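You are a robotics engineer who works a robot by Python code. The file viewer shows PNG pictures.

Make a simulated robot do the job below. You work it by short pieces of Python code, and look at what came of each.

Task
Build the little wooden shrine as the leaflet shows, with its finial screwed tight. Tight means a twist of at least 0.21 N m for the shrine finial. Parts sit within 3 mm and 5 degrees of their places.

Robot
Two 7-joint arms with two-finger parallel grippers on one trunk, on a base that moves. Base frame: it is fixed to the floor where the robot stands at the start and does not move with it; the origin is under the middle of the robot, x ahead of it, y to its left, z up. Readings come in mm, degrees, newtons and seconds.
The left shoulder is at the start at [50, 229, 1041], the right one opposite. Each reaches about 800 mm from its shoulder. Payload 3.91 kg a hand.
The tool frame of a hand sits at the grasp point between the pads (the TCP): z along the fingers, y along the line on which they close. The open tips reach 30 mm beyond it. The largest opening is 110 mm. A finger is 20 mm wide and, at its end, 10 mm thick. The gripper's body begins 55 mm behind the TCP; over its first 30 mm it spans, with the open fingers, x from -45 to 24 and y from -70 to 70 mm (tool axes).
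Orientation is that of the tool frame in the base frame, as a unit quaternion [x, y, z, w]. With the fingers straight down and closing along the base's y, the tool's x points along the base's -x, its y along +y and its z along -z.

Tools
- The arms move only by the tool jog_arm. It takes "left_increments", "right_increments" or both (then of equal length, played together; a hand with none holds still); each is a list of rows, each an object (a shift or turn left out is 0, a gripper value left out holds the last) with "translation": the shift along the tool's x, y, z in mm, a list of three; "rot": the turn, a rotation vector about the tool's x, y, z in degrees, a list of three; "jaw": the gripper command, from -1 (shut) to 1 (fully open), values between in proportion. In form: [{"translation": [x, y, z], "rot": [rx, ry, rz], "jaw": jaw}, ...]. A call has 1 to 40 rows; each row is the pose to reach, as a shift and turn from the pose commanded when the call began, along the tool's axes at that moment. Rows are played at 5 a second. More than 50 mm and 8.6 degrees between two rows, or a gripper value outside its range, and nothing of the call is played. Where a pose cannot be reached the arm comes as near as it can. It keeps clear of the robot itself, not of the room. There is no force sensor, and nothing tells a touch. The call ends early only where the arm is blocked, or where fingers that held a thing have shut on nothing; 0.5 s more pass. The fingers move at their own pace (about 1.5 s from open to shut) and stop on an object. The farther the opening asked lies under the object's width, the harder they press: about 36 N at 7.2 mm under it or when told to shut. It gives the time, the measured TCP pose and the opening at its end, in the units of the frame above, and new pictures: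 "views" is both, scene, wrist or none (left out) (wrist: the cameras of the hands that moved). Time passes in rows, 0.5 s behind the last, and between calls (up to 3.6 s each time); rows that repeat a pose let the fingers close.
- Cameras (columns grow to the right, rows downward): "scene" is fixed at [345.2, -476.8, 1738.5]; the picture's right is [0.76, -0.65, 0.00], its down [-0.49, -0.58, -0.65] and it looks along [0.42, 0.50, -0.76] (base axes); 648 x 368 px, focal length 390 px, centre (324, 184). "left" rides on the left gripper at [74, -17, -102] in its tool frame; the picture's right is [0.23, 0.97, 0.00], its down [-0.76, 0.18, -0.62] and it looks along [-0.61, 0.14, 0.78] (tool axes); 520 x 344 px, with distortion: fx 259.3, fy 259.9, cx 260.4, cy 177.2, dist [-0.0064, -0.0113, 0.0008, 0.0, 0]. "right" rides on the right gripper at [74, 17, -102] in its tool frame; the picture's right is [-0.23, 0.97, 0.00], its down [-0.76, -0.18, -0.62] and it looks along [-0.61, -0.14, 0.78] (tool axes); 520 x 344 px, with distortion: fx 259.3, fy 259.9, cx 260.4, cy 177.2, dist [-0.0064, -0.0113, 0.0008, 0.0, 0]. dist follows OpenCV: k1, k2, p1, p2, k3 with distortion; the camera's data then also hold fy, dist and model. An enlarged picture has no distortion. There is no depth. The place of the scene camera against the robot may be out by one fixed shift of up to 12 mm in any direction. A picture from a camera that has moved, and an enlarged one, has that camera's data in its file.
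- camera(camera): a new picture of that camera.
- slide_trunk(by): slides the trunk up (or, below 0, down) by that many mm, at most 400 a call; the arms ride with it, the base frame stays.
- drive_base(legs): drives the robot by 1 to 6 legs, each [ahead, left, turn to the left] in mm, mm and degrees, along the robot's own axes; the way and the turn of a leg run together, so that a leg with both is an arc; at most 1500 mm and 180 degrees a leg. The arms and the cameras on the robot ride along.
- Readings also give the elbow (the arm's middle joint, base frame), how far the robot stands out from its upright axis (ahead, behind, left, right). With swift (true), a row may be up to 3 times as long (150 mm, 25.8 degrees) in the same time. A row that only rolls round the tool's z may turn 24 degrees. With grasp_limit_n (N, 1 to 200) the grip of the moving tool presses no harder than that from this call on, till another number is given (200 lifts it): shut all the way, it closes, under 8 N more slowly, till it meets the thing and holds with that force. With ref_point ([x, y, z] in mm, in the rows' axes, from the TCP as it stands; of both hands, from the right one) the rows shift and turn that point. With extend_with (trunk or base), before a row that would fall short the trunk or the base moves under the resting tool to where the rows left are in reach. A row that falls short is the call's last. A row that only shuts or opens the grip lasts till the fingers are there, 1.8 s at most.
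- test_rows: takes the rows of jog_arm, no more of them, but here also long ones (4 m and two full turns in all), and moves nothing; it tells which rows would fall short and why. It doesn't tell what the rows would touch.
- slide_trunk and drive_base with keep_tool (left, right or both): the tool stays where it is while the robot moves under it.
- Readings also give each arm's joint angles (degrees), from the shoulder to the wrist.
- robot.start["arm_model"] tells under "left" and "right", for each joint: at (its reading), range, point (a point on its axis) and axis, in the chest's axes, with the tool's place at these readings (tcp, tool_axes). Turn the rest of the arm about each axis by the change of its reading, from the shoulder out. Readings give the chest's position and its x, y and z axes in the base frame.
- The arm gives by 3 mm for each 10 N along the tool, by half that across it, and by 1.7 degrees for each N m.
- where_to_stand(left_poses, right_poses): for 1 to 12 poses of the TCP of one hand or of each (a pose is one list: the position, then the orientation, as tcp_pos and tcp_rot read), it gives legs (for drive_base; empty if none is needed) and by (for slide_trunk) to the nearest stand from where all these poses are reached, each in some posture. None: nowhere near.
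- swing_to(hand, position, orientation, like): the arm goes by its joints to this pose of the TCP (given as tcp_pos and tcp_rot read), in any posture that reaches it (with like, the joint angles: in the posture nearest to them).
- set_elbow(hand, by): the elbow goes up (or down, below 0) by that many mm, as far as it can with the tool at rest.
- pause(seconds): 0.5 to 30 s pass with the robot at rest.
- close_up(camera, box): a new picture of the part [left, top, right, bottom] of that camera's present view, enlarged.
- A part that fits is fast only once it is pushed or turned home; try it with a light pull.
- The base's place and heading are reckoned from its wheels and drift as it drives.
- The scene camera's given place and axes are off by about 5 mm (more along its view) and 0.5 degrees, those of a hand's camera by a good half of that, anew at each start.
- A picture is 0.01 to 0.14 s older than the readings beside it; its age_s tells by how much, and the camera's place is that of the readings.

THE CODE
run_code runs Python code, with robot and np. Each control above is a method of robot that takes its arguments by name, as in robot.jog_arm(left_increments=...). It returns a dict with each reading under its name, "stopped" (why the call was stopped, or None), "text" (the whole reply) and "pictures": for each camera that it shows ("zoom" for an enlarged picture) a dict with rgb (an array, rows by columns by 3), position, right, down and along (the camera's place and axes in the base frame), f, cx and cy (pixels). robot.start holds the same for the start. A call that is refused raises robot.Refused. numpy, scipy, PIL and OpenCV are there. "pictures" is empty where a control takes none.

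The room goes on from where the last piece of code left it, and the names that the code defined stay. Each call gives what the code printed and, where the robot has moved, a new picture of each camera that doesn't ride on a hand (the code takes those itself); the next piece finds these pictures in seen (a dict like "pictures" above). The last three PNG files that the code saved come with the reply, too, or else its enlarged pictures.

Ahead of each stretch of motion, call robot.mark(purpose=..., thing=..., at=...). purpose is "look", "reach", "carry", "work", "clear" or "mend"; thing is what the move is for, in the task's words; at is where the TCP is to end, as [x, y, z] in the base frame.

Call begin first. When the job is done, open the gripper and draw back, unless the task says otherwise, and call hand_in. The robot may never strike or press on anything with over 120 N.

Request:
begin()

```text
The code runs in /workdir/runs/start0.
clock: 0.0
left_tcp_pos: [365.4, 280.9, 1160.2]
left_tcp_rot: [0.0, 1.0, 0.001, 0.0]
left_finger_gap: 110.0
left_joint angles: [-11.3, 138.4, 39.5, 94.1, 140.1, -102.1, 32.3]
left_elbow: [113.6, 428.1, 1275.2]
right_tcp_pos: [416.4, -25.8, 1137.9]
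right_tcp_rot: [0.001, 1.0, 0.001, 0.0]
right_finger_gap: 110.0
right_joint angles: [119.0, 12.2, -75.8, 75.0, 114.6, -115.2, 72.2]
right_elbow: [316.5, -274.3, 1194.5]
trunk travel left (down, up): [-261.0, 242.0]
robot x, y, heading: [-0.4, -0.2, -0.1]
stands out: [461.0, 295.0, 500.0, 343.0]
chest position: [-0.1, 0.6, 1039.4]
chest axes: [[1.0, 0.0, 0.0], [0.0, 1.0, 0.0], [0.0, 0.0, 1.0]]
at 0 s; pictures: scene
```

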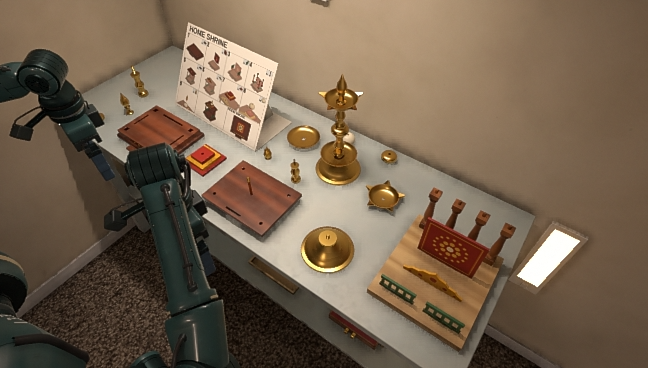

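```python
from PIL import Image
def save(p,name):
    Image.fromarray(p['rgb']).save(name)
r=robot.close_up(camera='scene',box=[170,15,290,155])
print(r['text']); save(r['pictures']['zoom'],'a.png')
print({k:v for k,v in r['pictures']['zoom'].items() if k!='rgb'}, r['pictures']['zoom']['rgb'].shape)
print({k:v for k,v in robot.start.items() if k!='pictures'})
```

```text
2.63 times; it has an f, cx and cy of its own
{'position': array([ 345.2, -476.8, 1738.5]), 'right': array([ 0.7618, -0.6478,  0.    ]), 'down': array([-0.4917, -0.5782, -0.6511]), 'along': array([ 0.4218,  0.496 , -0.759 ]), 'f': 1025.6, 'cx': 571.1, 'cy': 444.2, 'age_s': 0.035} (368, 648, 3)
{'stopped': None, 'text': 'clock: 0.0\nleft_tcp_pos: [365.4, 280.9, 1160.2]\nleft_tcp_rot: [0.0, 1.0, 0.001, 0.0]\nleft_finger_gap: 110.0\nleft_joint angles: [-11.3, 138.4, 39.5, 94.1, 140.1, -102.1, 32.3]\nleft_elbow: [113.6, 428.1, 1275.2]\nright_tcp_pos: [416.4, -25.8, 1137.9]\nright_tcp_rot: [0.001, 1.0, 0.001, 0.0]\nright_finger_gap: 110.0\nright_joint angles: [119.0, 12.2, -75.8, 75.0, 114.6, -115.2, 72.2]\nright_elbow: [316.5, -274.3, 1194.5]\ntrunk travel left (down, up): [-261.0, 242.0]\nrobot x, y, heading: [-0.4, -0.2, -0.1]\nstands out: [461.0, 295.0, 500.0, 343.0]\nchest position: [-0.1, 0.6, 1039.4]\nchest axes: [[1.0, 0.0, 0.0], [0.0, 1.0, 0.0], [0.0, 0.0, 1.0]]', 'clock': 0.0, 'left_tcp_pos': [365.4, 280.9, 1160.2], 'left_tcp_rot': [0.0, 1.0, 0.001, 0.0], 'left_finger_gap': 110.0, 'left_joint angles': [-11.3, 138.4, 39.5, 94.1, 140.1, -102.1, 32.3], 'left_elbow': [113.6, 428.1, 1275.2], 'right_tcp_pos': [416.4, -25.8, 1137.9], 'right_tcp_rot': [0.001, 1.0, 0.001, 0.0], 'right_finger_gap': 110.0, 'right_joint angles': [119.0, 12.2, -75.8, 75.0, 114.6, -115.2, 72.2], 'right_elbow': [316.5, -274.3, 1194.5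], 'trunk travel left (down, up)': [-261.0, 242.0], 'robot x, y, heading': [-0.4, -0.2, -0.1], 'stands out': [461.0, 295.0, 500.0, 343.0], 'chest position': [-0.1, 0.6, 1039.4], 'chest axes': [[1.0, 0.0, 0.0], [0.0, 1.0, 0.0], [0.0, 0.0, 1.0]], 'arm_model': {'left': {'at': [-11.29, 138.38, 39.47, 94.15, 140.07, -102.06, 32.34], 'range': [[-66.0, 170.0], [-23.0, 147.0], [-147.0, 147.0], [2.0, 144.0], [-164.0, 164.0], [-115.0, 115.0], [-172.0, 172.0]], 'point': [[50.0, 164.6, 0.0], [50.0, 229.0, 0.0], [63.6, 290.8, 68.2], [112.2, 425.4, 232.5], [195.7, 387.8, 267.6], [364.3, 281.3, 310.3], [364.4, 281.4, 255.3]], 'axis': [[0.0, -1.0, 0.0], [0.9807, 0.0, -0.1957], [-0.1463, -0.6642, -0.7331], [0.5231, 0.5771, -0.6272], [-0.8269, 0.522, -0.2092], [-0.5338, -0.8456, -0.0005], [-0.0006, -0.0002, 1.0]], 'slides': [False, False, False, False, False, False, False], 'tcp': [364.5, 281.4, 120.3], 'tool_axes': [[-1.0, -0.0014, -0.0006], [-0.0014, 1.0, 0.0002], [0.0006, 0.0002, -1.0]]}, 'right': {'at': [119.01, 12.16, -75.79, 75.03, 114.62, -115.17, 72.19], 'range': [[-66.0, 170.0], [-23.0, 147.0], [-147.0, 147.0], [2.0, 144.0], [-164.0, 164.0], [-115.0, 115.0], [-172.0, 172.0]], 'point': [[50.0, -164.6, 0.0], [50.0, -229.0, 0.0], [129.5, -248.6, 44.1], [316.2, -275.4, 153.3], [359.1, -201.7, 201.6], [415.9, -26.0, 288.4], [415.9, -26.0, 233.4]], 'axis': [[0.0, -1.0, 0.0], [0.485, 0.0, -0.8745], [0.8549, -0.2107, 0.4741], [-0.5154, -0.2399, 0.8227], [0.2783, 0.8611, 0.4255], [0.9515, -0.3076, 0.0001], [0.0002, 0.0002, -1.0]], 'slides': [False, False, False, False, False, False, False], 'tcp': [415.9, -26.0, 98.4], 'tool_axes': [[-1.0, 0.0018, -0.0002], [0.0018, 1.0, 0.0002], [0.0002, 0.0002, -1.0]]}}}
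at 0 s; pictures: a.png
```

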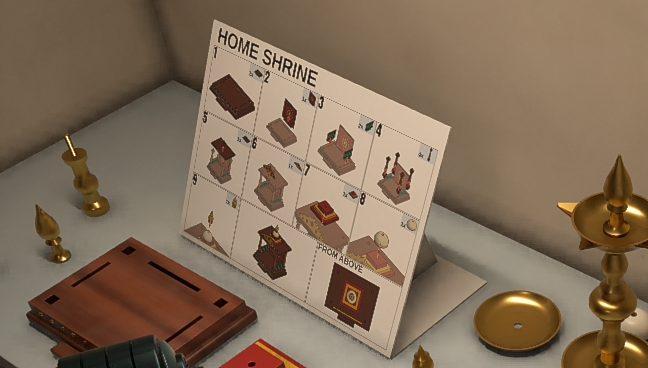

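```python
def zoom(box,name,cam='scene',up=1):
    r=robot.close_up(camera=cam,box=box)
    p=r['pictures']['zoom']
    im=Image.fromarray(p['rgb'])
    if up!=1: im=im.resize((int(im.width*up),int(im.height*up)),Image.LANCZOS)
    im.save(name)
    return p
zoom([178,35,238,72],'a.png',up=2)
zoom([220,55,280,98],'b.png',up=2)
zoom([175,60,245,105],'c.png',up=2)
```

```text
at 0 s; pictures: a.png, b.png, c.png
```

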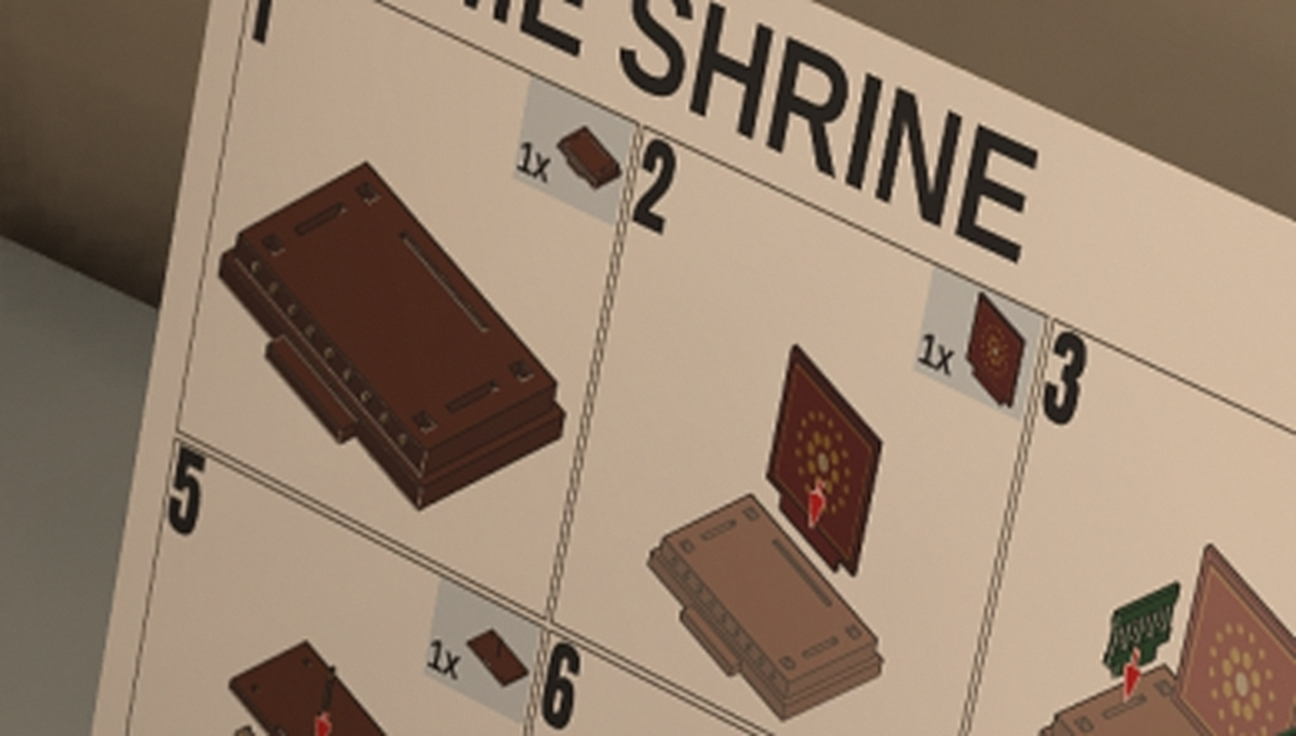

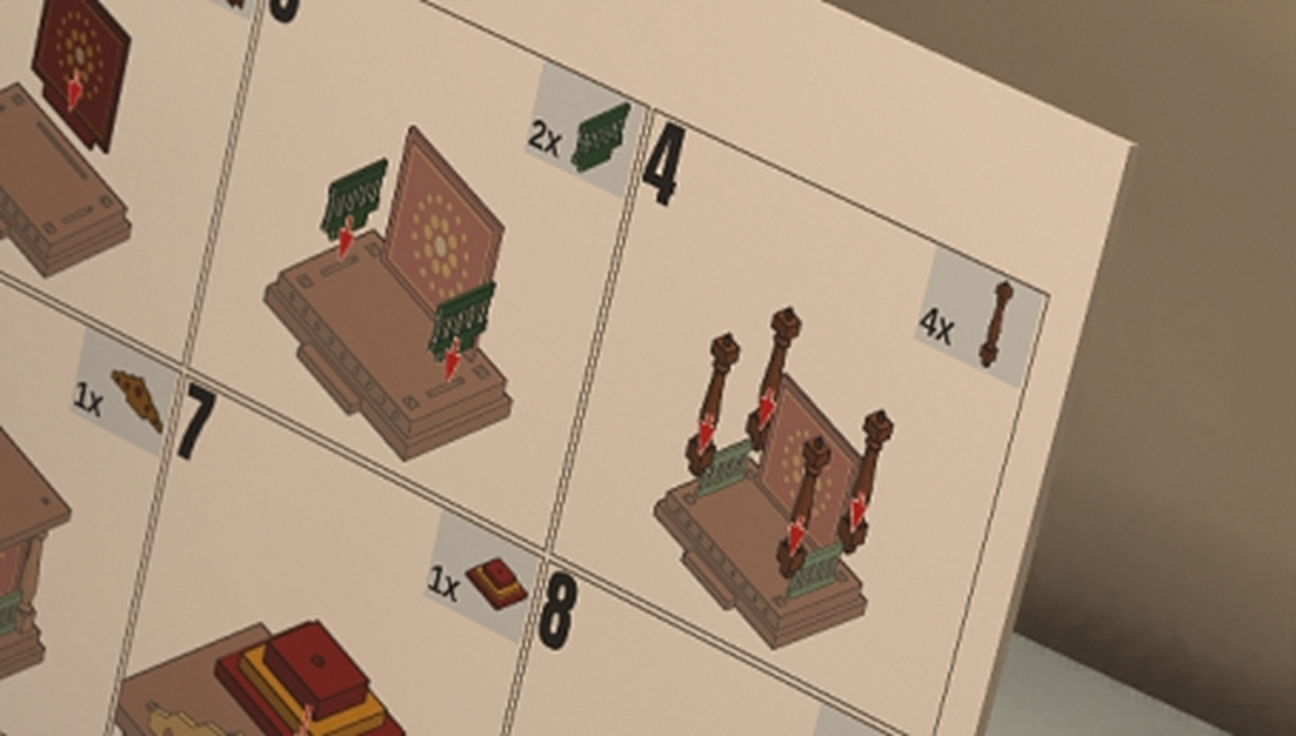

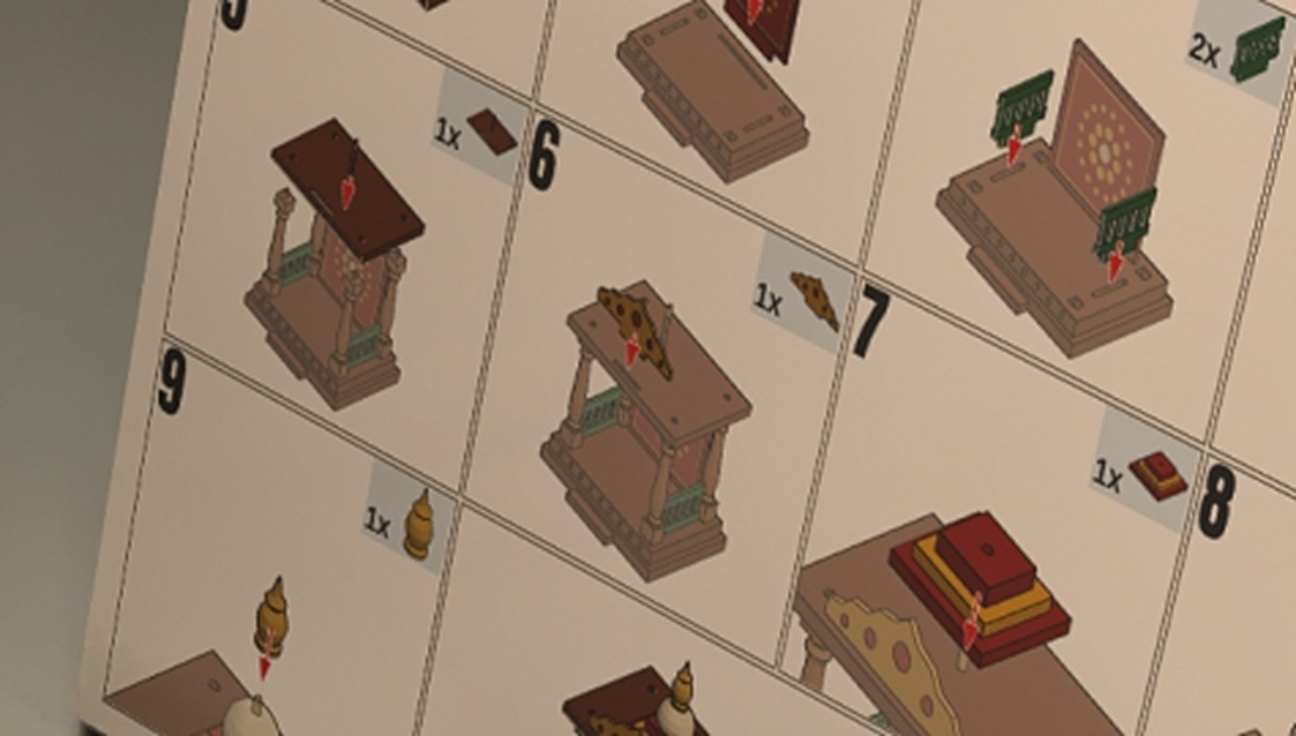

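```python
zoom([172,90,232,130],'a.png',up=2)
zoom([220,85,280,125],'b.png',up=2)
zoom([205,105,265,150],'c.png',up=2)
```

```text
at 0 s; pictures: a.png, b.png, c.png
```

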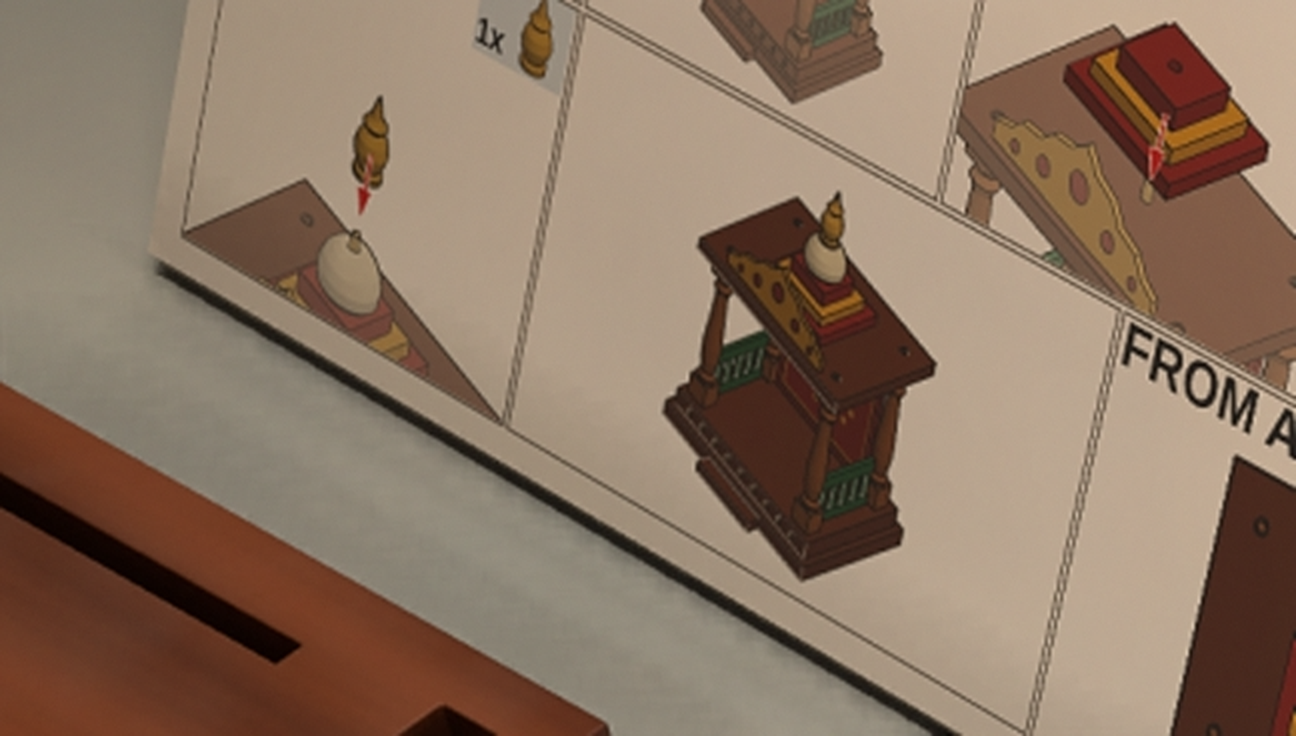

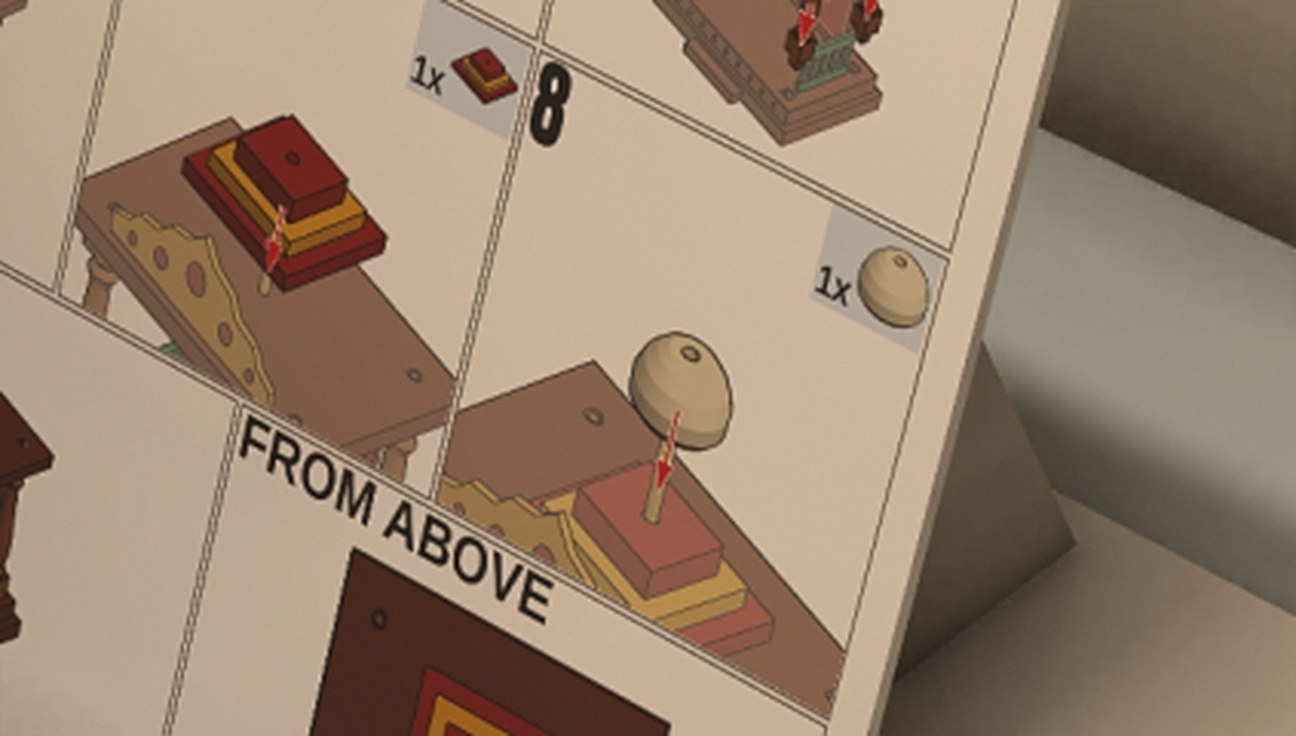

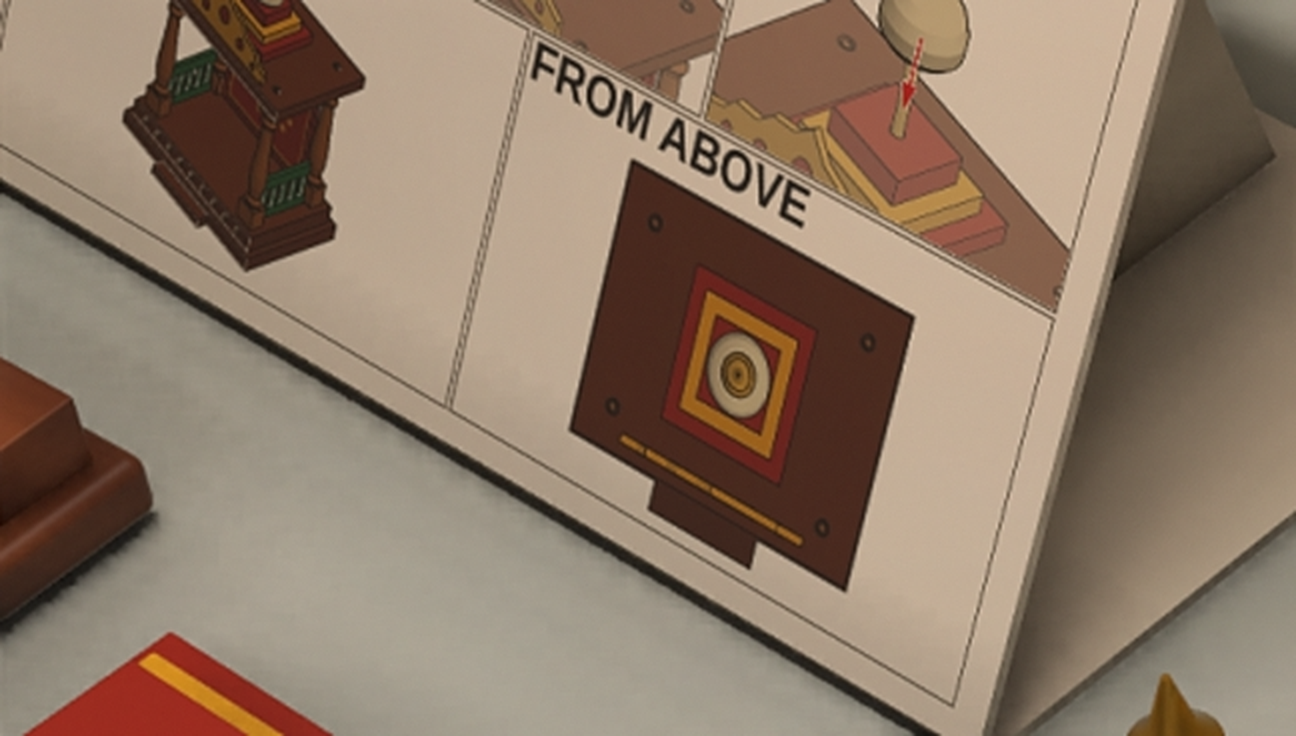

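```python
zoom([100,90,240,180],'a.png',up=2)
zoom([190,115,370,245],'b.png',up=2)
zoom([350,180,540,350],'c.png',up=2)
```

```text
at 0 s; pictures: a.png, b.png, c.png
```

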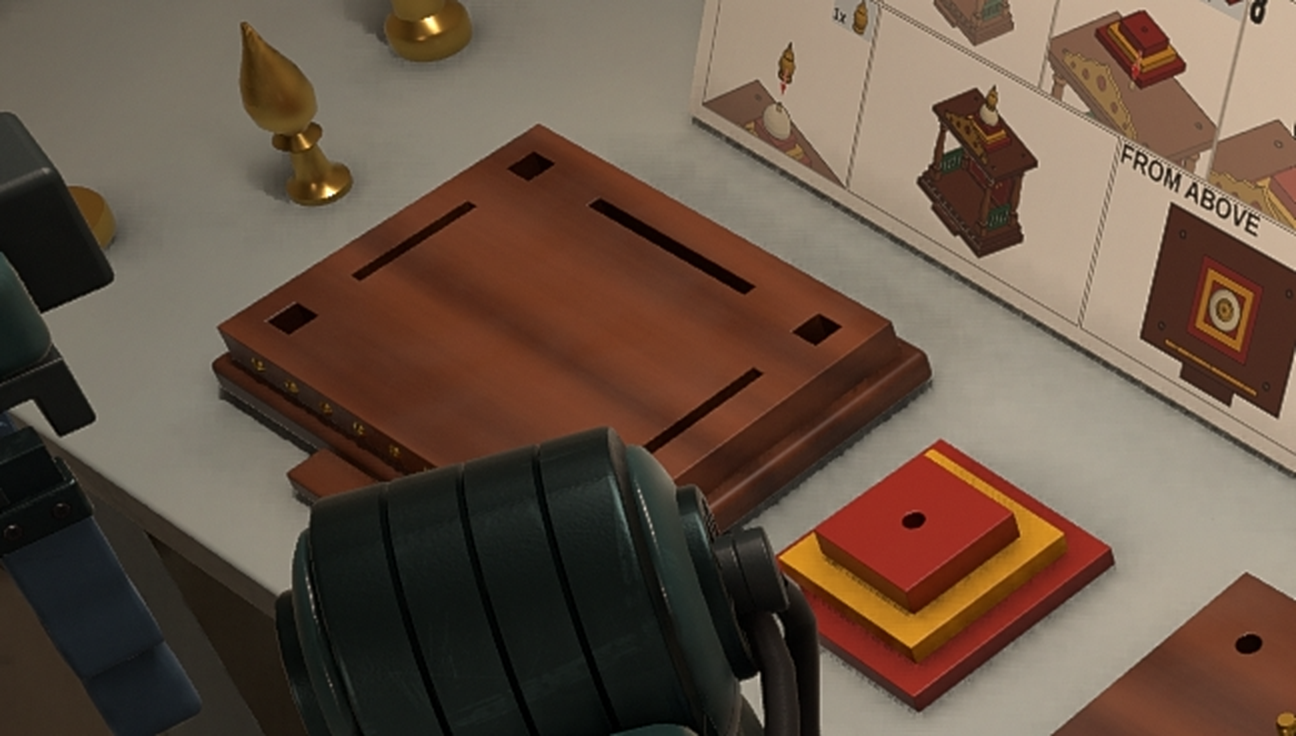

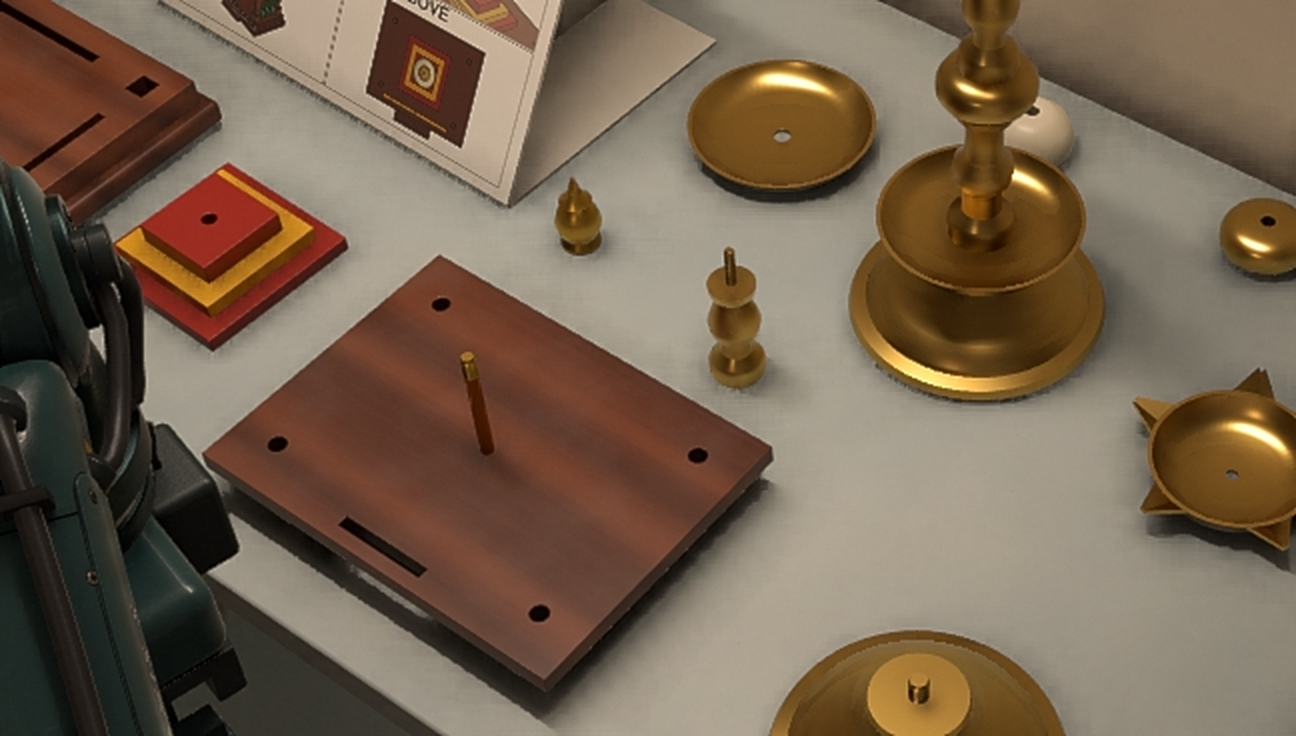

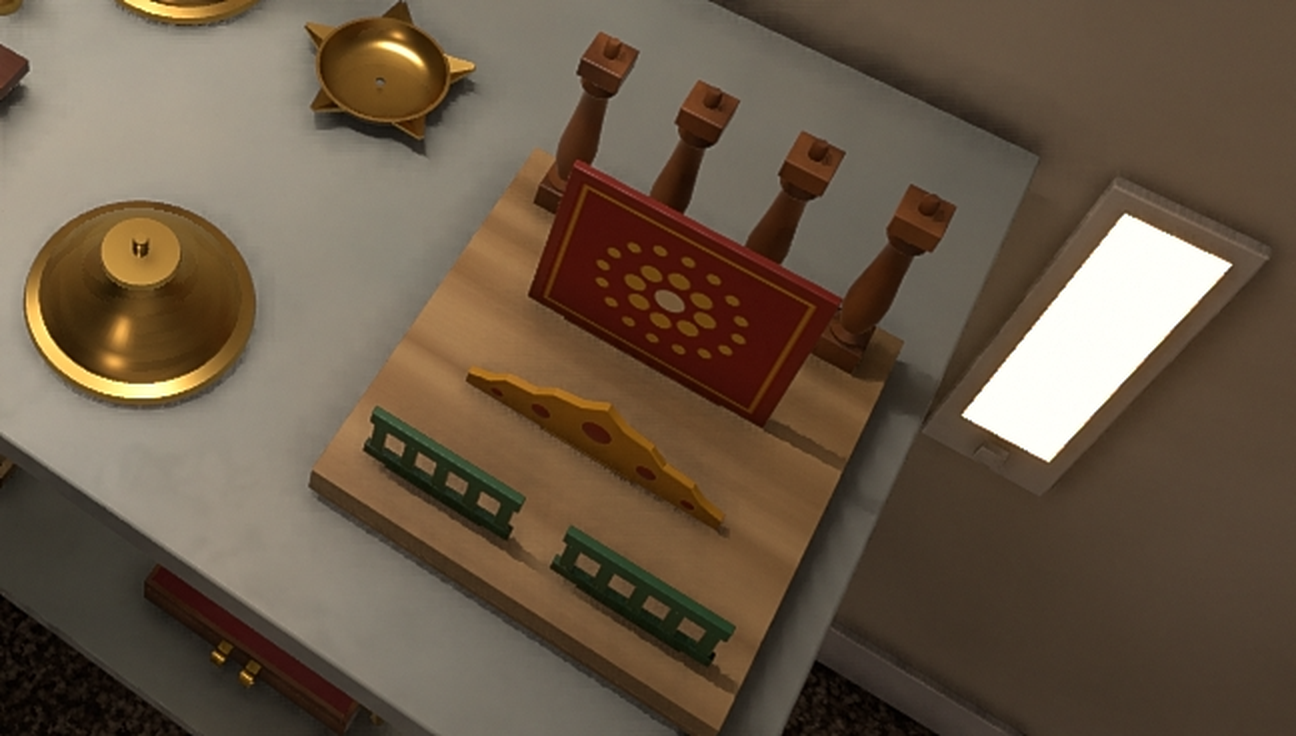

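```python
def cam(c,name=None,up=2):
    p=robot.camera(camera=c)['pictures'][c]
    if name:
        im=Image.fromarray(p['rgb']); im=im.resize((int(im.width*up),int(im.height*up)),Image.LANCZOS); im.save(name)
    return p
L0=cam('left','a.png'); R0=cam('right','b.png'); S0=cam('scene','c.png')
for p in (L0,R0,S0): print({k:v for k,v in p.items() if k!='rgb'})
```

```text
{'position': array([ 290.4,  263.5, 1263. ]), 'right': array([-2.285e-01,  9.735e-01,  1.000e-04]), 'down': array([0.7602, 0.1784, 0.6247]), 'along': array([ 0.6081,  0.1428, -0.7809]), 'f': 259.3, 'cx': 260.4, 'cy': 177.2, 'fy': 259.9, 'dist': array([-0.0064, -0.0113,  0.0008,  0.    ,  0.    ]), 'model': 'radial', 'age_s': 0.05}
{'position': array([ 343.5,  -10.1, 1242.8]), 'right': array([2.301e-01, 9.731e-01, 1.000e-04]), 'down': array([ 0.7614, -0.1801,  0.6228]), 'along': array([ 0.6061, -0.1432, -0.7824]), 'f': 259.3, 'cx': 260.4, 'cy': 177.2, 'fy': 259.9, 'dist': array([-0.0064, -0.0113,  0.0008,  0.    ,  0.    ]), 'model': 'radial', 'age_s': 0.049}
{'position': array([ 345.2, -476.8, 1738.5]), 'right': array([ 0.7618, -0.6478,  0.    ]), 'down': array([-0.4917, -0.5782, -0.6511]), 'along': array([ 0.4218,  0.496 , -0.759 ]), 'f': 390.2, 'cx': 324.0, 'cy': 184.0, 'age_s': 0.035}
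at 0 s; pictures: a.png, b.png, c.png
```

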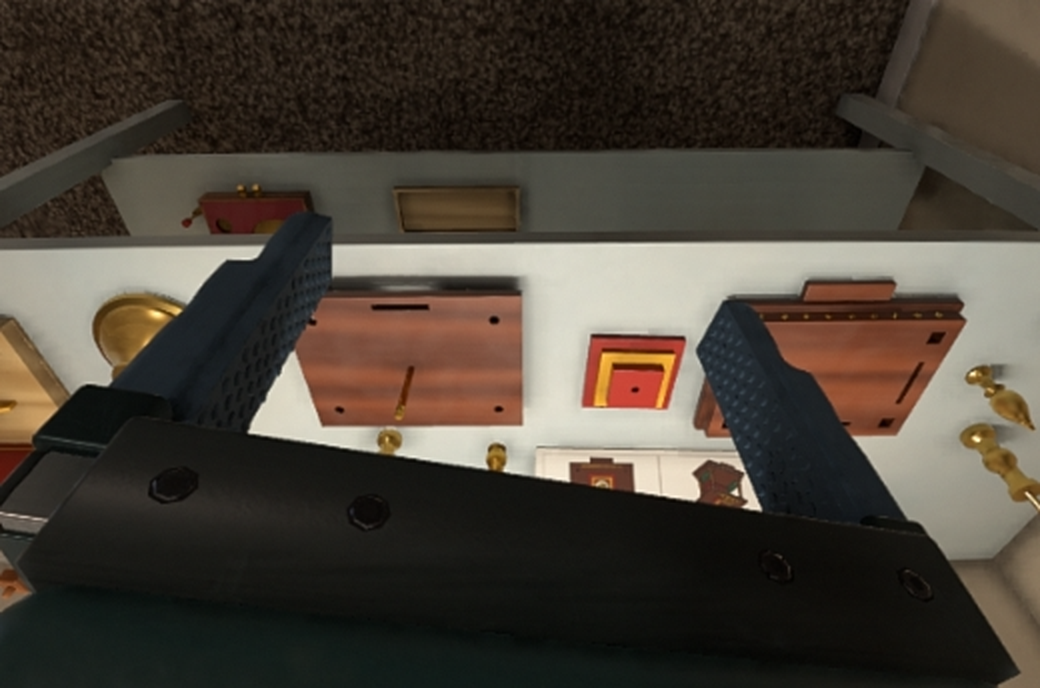

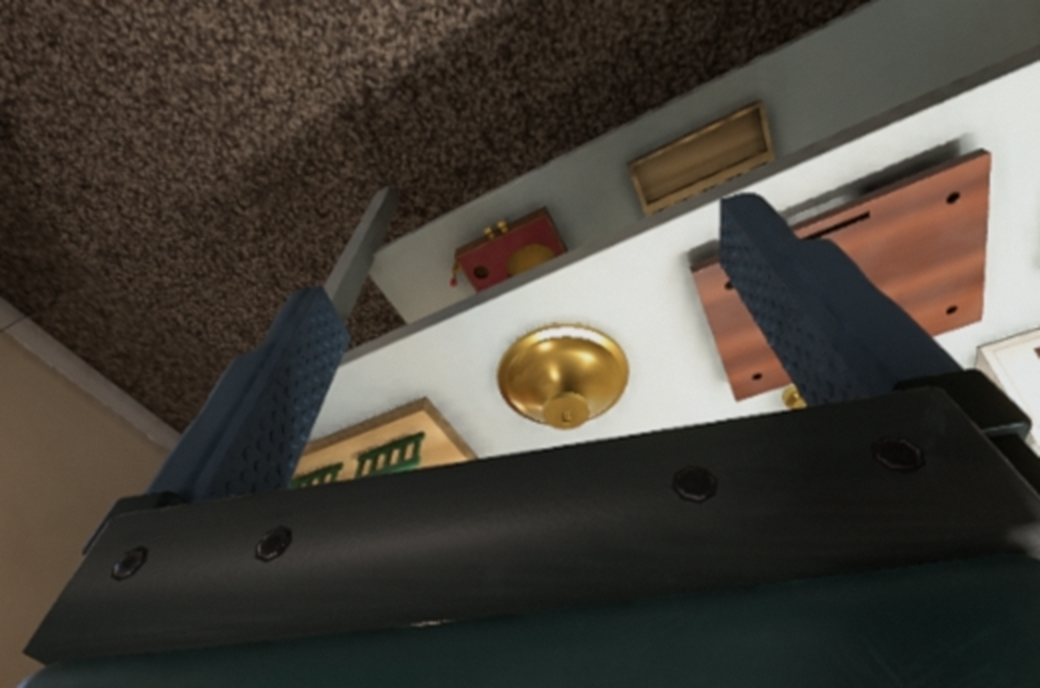

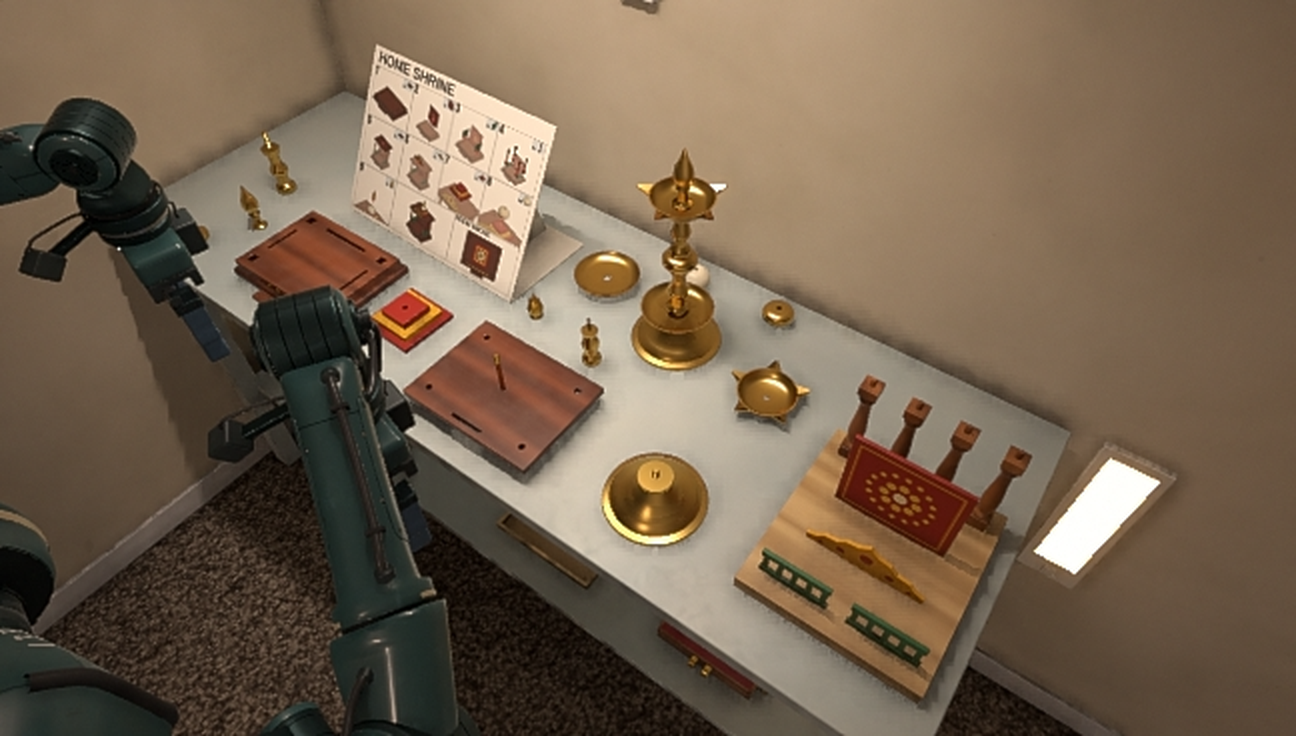

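```python
import cv2
from scipy.spatial.transform import Rotation as Rot
from scipy.optimize import least_squares
np.set_printoptions(precision=2,suppress=True,linewidth=160)
def ray(p,u,v):
    fx=p['f']; fy=p.get('fy',fx)
    if p.get('dist') is not None:
        K=np.array([[fx,0,p['cx']],[0,fy,p['cy']],[0,0,1]])
        x,y=cv2.undistortPoints(np.array([[[u,v]]],float),K,np.array(p['dist']))[0,0]
    else: x,y=(u-p['cx'])/fx,(v-p['cy'])/fy
    d=x*np.array(p['right'])+y*np.array(p['down'])+np.array(p['along'])
    return np.array(p['position'],float),d/np.linalg.norm(d)
def proj(p,X):
    X=np.atleast_2d(np.array(X,float))-p['position']
    x=X@p['right'];y=X@p['down'];z=X@p['along']
    x=x/z;y=y/z
    if p.get('dist') is not None:
        k1,k2,p1,p2,k3=p['dist']; r2=x*x+y*y; k=1+k1*r2+k2*r2*r2+k3*r2**3
        x,y=x*k+2*p1*x*y+p2*(r2+2*x*x),y*k+p1*(r2+2*y*y)+2*p2*x*y
    return np.squeeze(np.stack([x*p['f']+p['cx'],y*p.get('fy',p['f'])+p['cy']],1))
def tri(rays):
    A=np.zeros((3,3));b=np.zeros(3)
    for o,d in rays:
        M=np.eye(3)-np.outer(d,d);A+=M;b+=M@o
    X=np.linalg.solve(A,b)
    return X,np.array([np.linalg.norm(np.cross(X-o,d)) for o,d in rays])
def onz(p,u,v,z):
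    o,d=ray(p,u,v); return o+d*(z-o[2])/d[2]
# roof holes: (scene, left, right) in 2x pictures
pts={'FL':((429,386),(494,320),(953,197)),'BL':((487,338),(499,409),(952,310)),'BR':((577,390),(340,410),(757,376)),'FR':((521,447),(313,322),(730,286))}
for k,(s,l,r) in pts.items():
    print(k,*tri([ray(S0,s[0]/2,s[1]/2),ray(L0,l[0]/2,l[1]/2),ray(R0,r[0]/2,r[1]/2)]), tri([ray(L0,l[0]/2,l[1]/2),ray(R0,r[0]/2,r[1]/2)])[0])
print('tier hole',*tri([ray(S0,406/2,307/2),ray(L0,635/2,390/2)]))
print('tier corner',*tri([ray(S0,407/2,350/2),ray(L0,591/2,337/2)]))
print('plinth FL',*tri([ray(S0,253/2,259/2),ray(L0,935/2,338/2)]))
print('plinth BL',*tri([ray(S0,312/2,221/2),ray(L0,886/2,423/2)]))
```

```text
FL [580.98 301.9  833.94] [5.8  6.41 3.34] [589.42 305.78 825.96]
BL [701.08 330.84 833.99] [6.3  6.99 3.44] [713.75 336.75 824.79]
BR [745.52 152.84 833.28] [5.54 6.95 4.01] [760.39 154.04 822.47]
FR [626.12 123.42 831.5 ] [7.98 7.58 3.9 ] [638.38 124.17 821.41]
tier hole [633.1  470.19 841.07] [5.36 5.36]
tier corner [595.53 411.45 812.07] [4.78 4.78]
plinth FL [484.41 712.29 866.47] [5.17 5.17]
plinth BL [605.45 755.68 856.29] [4.27 4.27]
at 0 s; pictures: none, as the robot has not moved
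```

```python
def bigscene(k=4):
    # mosaic of enlarged pictures
    W,H=648,368
    out=np.zeros((H*k,W*k,3),np.uint8)
    P=dict(S0); P['f']=S0['f']*k; P['cx']=324*k; P['cy']=184*k
    for i in range(k):
        for j in range(k):
            p=robot.close_up(camera='scene',box=[j*W/k,i*H/k,(j+1)*W/k,(i+1)*H/k])['pictures']['zoom']
            out[i*H:(i+1)*H,j*W:(j+1)*W]=p['rgb']
            if i==j: print(p['f'],p['cx'],p['cy'])
    P['rgb']=out
    return P
SB0=bigscene(4)
def topview(P,z,x0,x1,y0,y1,s,name):
    xs=np.arange(x1,x0,-1/s); ys=np.arange(y1,y0,-1/s)
    X,Y=np.meshgrid(xs,ys,indexing='ij')
    uv=proj(P,np.stack([X.ravel(),Y.ravel(),np.full(X.size,z)],1)).astype(np.float32)
    im=cv2.remap(P['rgb'],uv[:,0].reshape(X.shape)-.5,uv[:,1].reshape(X.shape)-.5,cv2.INTER_LINEAR)
    for x in range(int(np.ceil(x0/100))*100,int(x1),100):
        r=int((x1-x)*s); cv2.line(im,(0,r),(im.shape[1],r),(0,255,255),1); cv2.putText(im,str(x),(2,r-2),0,.4,(255,255,0))
    for y in range(int(np.ceil(y0/100))*100,int(y1),100):
        c=int((y1-y)*s); cv2.line(im,(c,0),(c,im.shape[0]),(0,255,255),1); cv2.putText(im,str(y),(c+2,12),0,.4,(255,255,0))
    Image.fromarray(im).save(name)
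topview(SB0,810,200,1250,-600,1200,0.8,'a.png')
Image.fromarray(SB0['rgb']).save('b.png')
```

```text
1560.7 1296.0 736.0
1560.7 648.0 368.0
1560.7 0.0 0.0
1560.7 -648.0 -368.0
at 0 s; pictures: a.png
```

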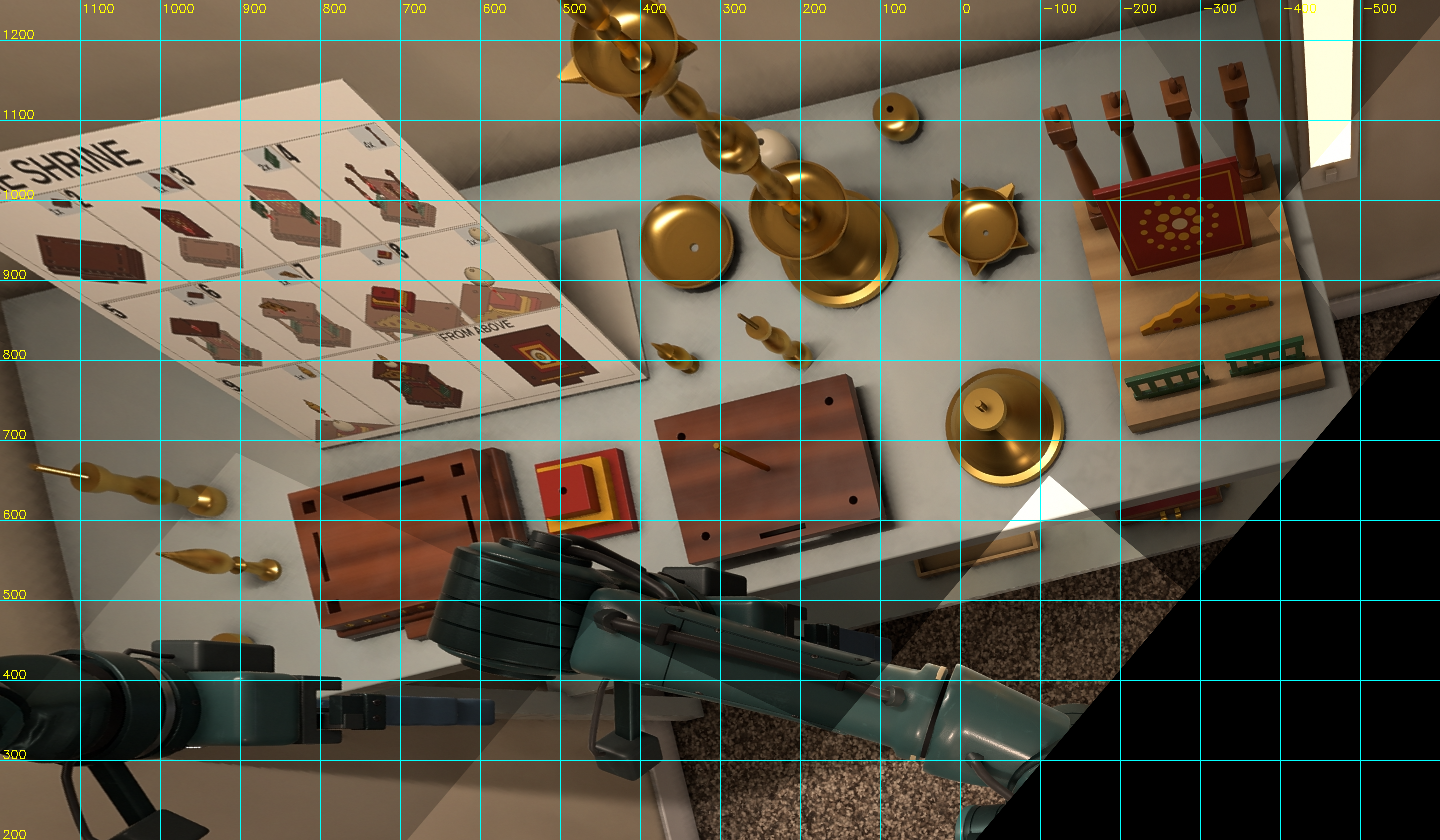

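```python
import time
def mosaic(c,k=6,region=None):
    p0=robot.camera(camera=c)['pictures'][c]
    H,W=p0['rgb'].shape[:2]
    out=np.zeros((H*k,W*k,3),np.uint8)
    P={kk:p0[kk] for kk in ('position','right','down','along')}
    first=True
    for i in range(k):
        for j in range(k):
            b=[j*W/k,i*H/k,(j+1)*W/k,(i+1)*H/k]
            if region is not None and (b[2]<=region[0] or b[0]>=region[2] or b[3]<=region[1] or b[1]>=region[3]): continue
            p=robot.close_up(camera=c,box=b)['pictures']['zoom']
            out[i*H:(i+1)*H,j*W:(j+1)*W]=p['rgb']
            v=(p['f'],p['cx']+j*W,p['cy']+i*H)
            if first: P['f'],P['cx'],P['cy']=v; first=False
            elif max(abs(v[0]-P['f']),abs(v[1]-P['cx']),abs(v[2]-P['cy']))>0.3: print('diff',i,j,v)
    P['rgb']=out; P['cam']=c
    return P
t=time.time()
p=robot.close_up(camera='left',box=[0,0,520/6,344/6])['pictures']['zoom']; print({k:v for k,v in p.items() if k!='rgb'},p['rgb'].shape)
p=robot.close_up(camera='left',box=[520/6,344/6,520/3,344/3])['pictures']['zoom']; print({k:v for k,v in p.items() if k!='rgb'},p['rgb'].shape)
print(time.time()-t)
```

```text
{'position': array([ 290.4,  263.5, 1263. ]), 'right': array([-0.23,  0.97,  0.  ]), 'down': array([0.76, 0.18, 0.62]), 'along': array([ 0.61,  0.14, -0.78]), 'f': 1407.0, 'cx': 1472.4, 'cy': 1002.3, 'age_s': 0.05} (347, 520, 3)
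{'position': array([ 290.4,  263.5, 1263. ]), 'right': array([-0.23,  0.97,  0.  ]), 'down': array([0.76, 0.18, 0.62]), 'along': array([ 0.61,  0.14, -0.78]), 'f': 1527.8, 'cx': 1034.3, 'cy': 713.8, 'age_s': 0.05} (347, 520, 3)
0.7019729614257812
at 0 s; pictures: 031_zoom.png, 032_zoom.png
```

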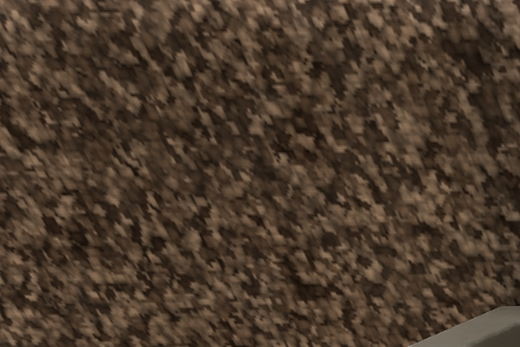

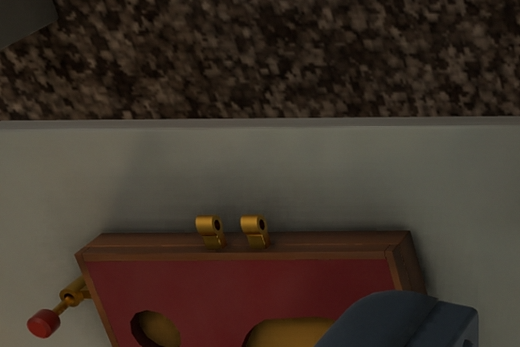

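```python
import pickle,os
STATE=robot.start
def mosaic(c,k=6,region=None):
    p0=robot.camera(camera=c)['pictures'][c]
    H,W=p0['rgb'].shape[:2]
    P={kk:np.array(p0[kk],float) for kk in ('position','right','down','along')}
    P['f']=p0['f']*k; P['cx']=p0['cx']*k; P['cy']=p0['cy']*k
    base=p0['rgb']
    if p0.get('dist') is not None:
        K=np.array([[p0['f'],0,p0['cx']-.5],[0,p0['fy'],p0['cy']-.5],[0,0,1]]); K2=K.copy(); K2[1,1]=K[0,0]
        base=cv2.undistort(base,K,np.array(p0['dist']),None,K2)
    out=cv2.resize(base,(W*k,H*k),interpolation=cv2.INTER_CUBIC); ref=out.copy()
    if region is None: region=[0,0,W,H if c=='scene' else 290]
    regs=region if hasattr(region[0],'__len__') else [region]
    tw,th=W/k,H/k
    for rg in regs:
        l,t,r,b=max(rg[0],0),max(rg[1],0),min(rg[2],W),min(rg[3],H)
        if r<=l or b<=t: continue
        nx=max(1,int(np.ceil((r-l-2)/(tw-2)))); ny=max(1,int(np.ceil((b-t-2)/(th-2))))
        xs=np.linspace(l,r-tw,nx) if nx>1 else [np.clip((l+r-tw)/2,0,W-tw)]
        ys=np.linspace(t,b-th,ny) if ny>1 else [np.clip((t+b-th)/2,0,H-th)]
        for y in ys:
            for x in xs:
                p=robot.close_up(camera=c,box=[float(x),float(y),float(min(W,x+tw)),float(min(H,y+th))])['pictures']['zoom']
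                s=P['f']/p['f']; h,w=p['rgb'].shape[:2]
                x0=int(np.ceil((1-p['cx'])*s+P['cx'])); x1=int((w-1-p['cx'])*s+P['cx']); y0=int(np.ceil((1-p['cy'])*s+P['cy'])); y1=int((h-1-p['cy'])*s+P['cy'])
                x0=max(x0,0);y0=max(y0,0);x1=min(x1,W*k);y1=min(y1,H*k)
                U,V=np.meshgrid(np.arange(x0,x1)+.5,np.arange(y0,y1)+.5)
                tl=cv2.remap(p['rgb'],((U-P['cx'])/s+p['cx']-.5).astype(np.float32),((V-P['cy'])/s+p['cy']-.5).astype(np.float32),cv2.INTER_CUBIC,borderMode=cv2.BORDER_REPLICATE)
                g=ref[y0:y1,x0:x1].mean()/max(tl.mean(),1)
                out[y0:y1,x0:x1]=np.clip(tl*g,0,255)
    P['rgb']=out; P['cam']=c; P['k']=k; P['p0']=p0
    P['state']={kk:v for kk,v in STATE.items() if kk not in('pictures','arm_model')}
    return P
def crop(P,box,name,scale=None,pts=None,lines=None,gamma=1.0,grid=True):
    l,t,r,b=[int(v) for v in box]; H,W=P['rgb'].shape[:2]
    l=max(l,0);t=max(t,0);r=min(r,W);b=min(b,H)
    if scale is None: scale=min(1400/(r-l),1000/(b-t))
    im=cv2.resize(P['rgb'][t:b,l:r],None,fx=scale,fy=scale,interpolation=cv2.INTER_CUBIC if scale>=1 else cv2.INTER_AREA)
    if gamma!=1: im=(255*(im/255.)**gamma).astype(np.uint8)
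    im=np.ascontiguousarray(im)
    if grid:
        st=[s for s in (10,20,50,100,200,500) if s*scale>=70][0]
        for x in range((l//st+1)*st,r,st):
            c=int((x-l)*scale); cv2.line(im,(c,0),(c,8),(0,255,255),1); cv2.putText(im,str(x),(c-14,20),0,.4,(0,255,255))
        for y in range((t//st+1)*st,b,st):
            c=int((y-t)*scale); cv2.line(im,(0,c),(8,c),(0,255,255),1); cv2.putText(im,str(y),(10,c+4),0,.4,(0,255,255))
    f=lambda q:(int(round(((q[0]-l)*scale-.5)*16)),int(round(((q[1]-t)*scale-.5)*16)))
    if pts is not None:
        for q in np.atleast_2d(pts): cv2.circle(im,f(q),40,(0,255,0),1,cv2.LINE_AA,4)
    if lines is not None:
        for q0,q1 in lines:
            if max(np.abs(q0).max(),np.abs(q1).max())<2e4: cv2.line(im,f(q0),f(q1),(0,255,255),1,cv2.LINE_AA,4)
    if name: Image.fromarray(im).save(name)
    return im
t=time.time()
V={}
V['s0']=mosaic('scene',6,[70,10,540,368]); V['l0']=mosaic('left',6,[0,110,520,270]); V['r0']=mosaic('right',6,[140,20,520,250])
print(time.time()-t)
crop(V['l0'],[1700,700,3120,1500],'a.png');crop(V['l0'],[800,700,1800,1500],'b.png');crop(V['s0'],[2150,1080,3200,2150],'c.png')
```

```text
22.324188709259033
at 0 s; pictures: a.png, b.png, c.png
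```

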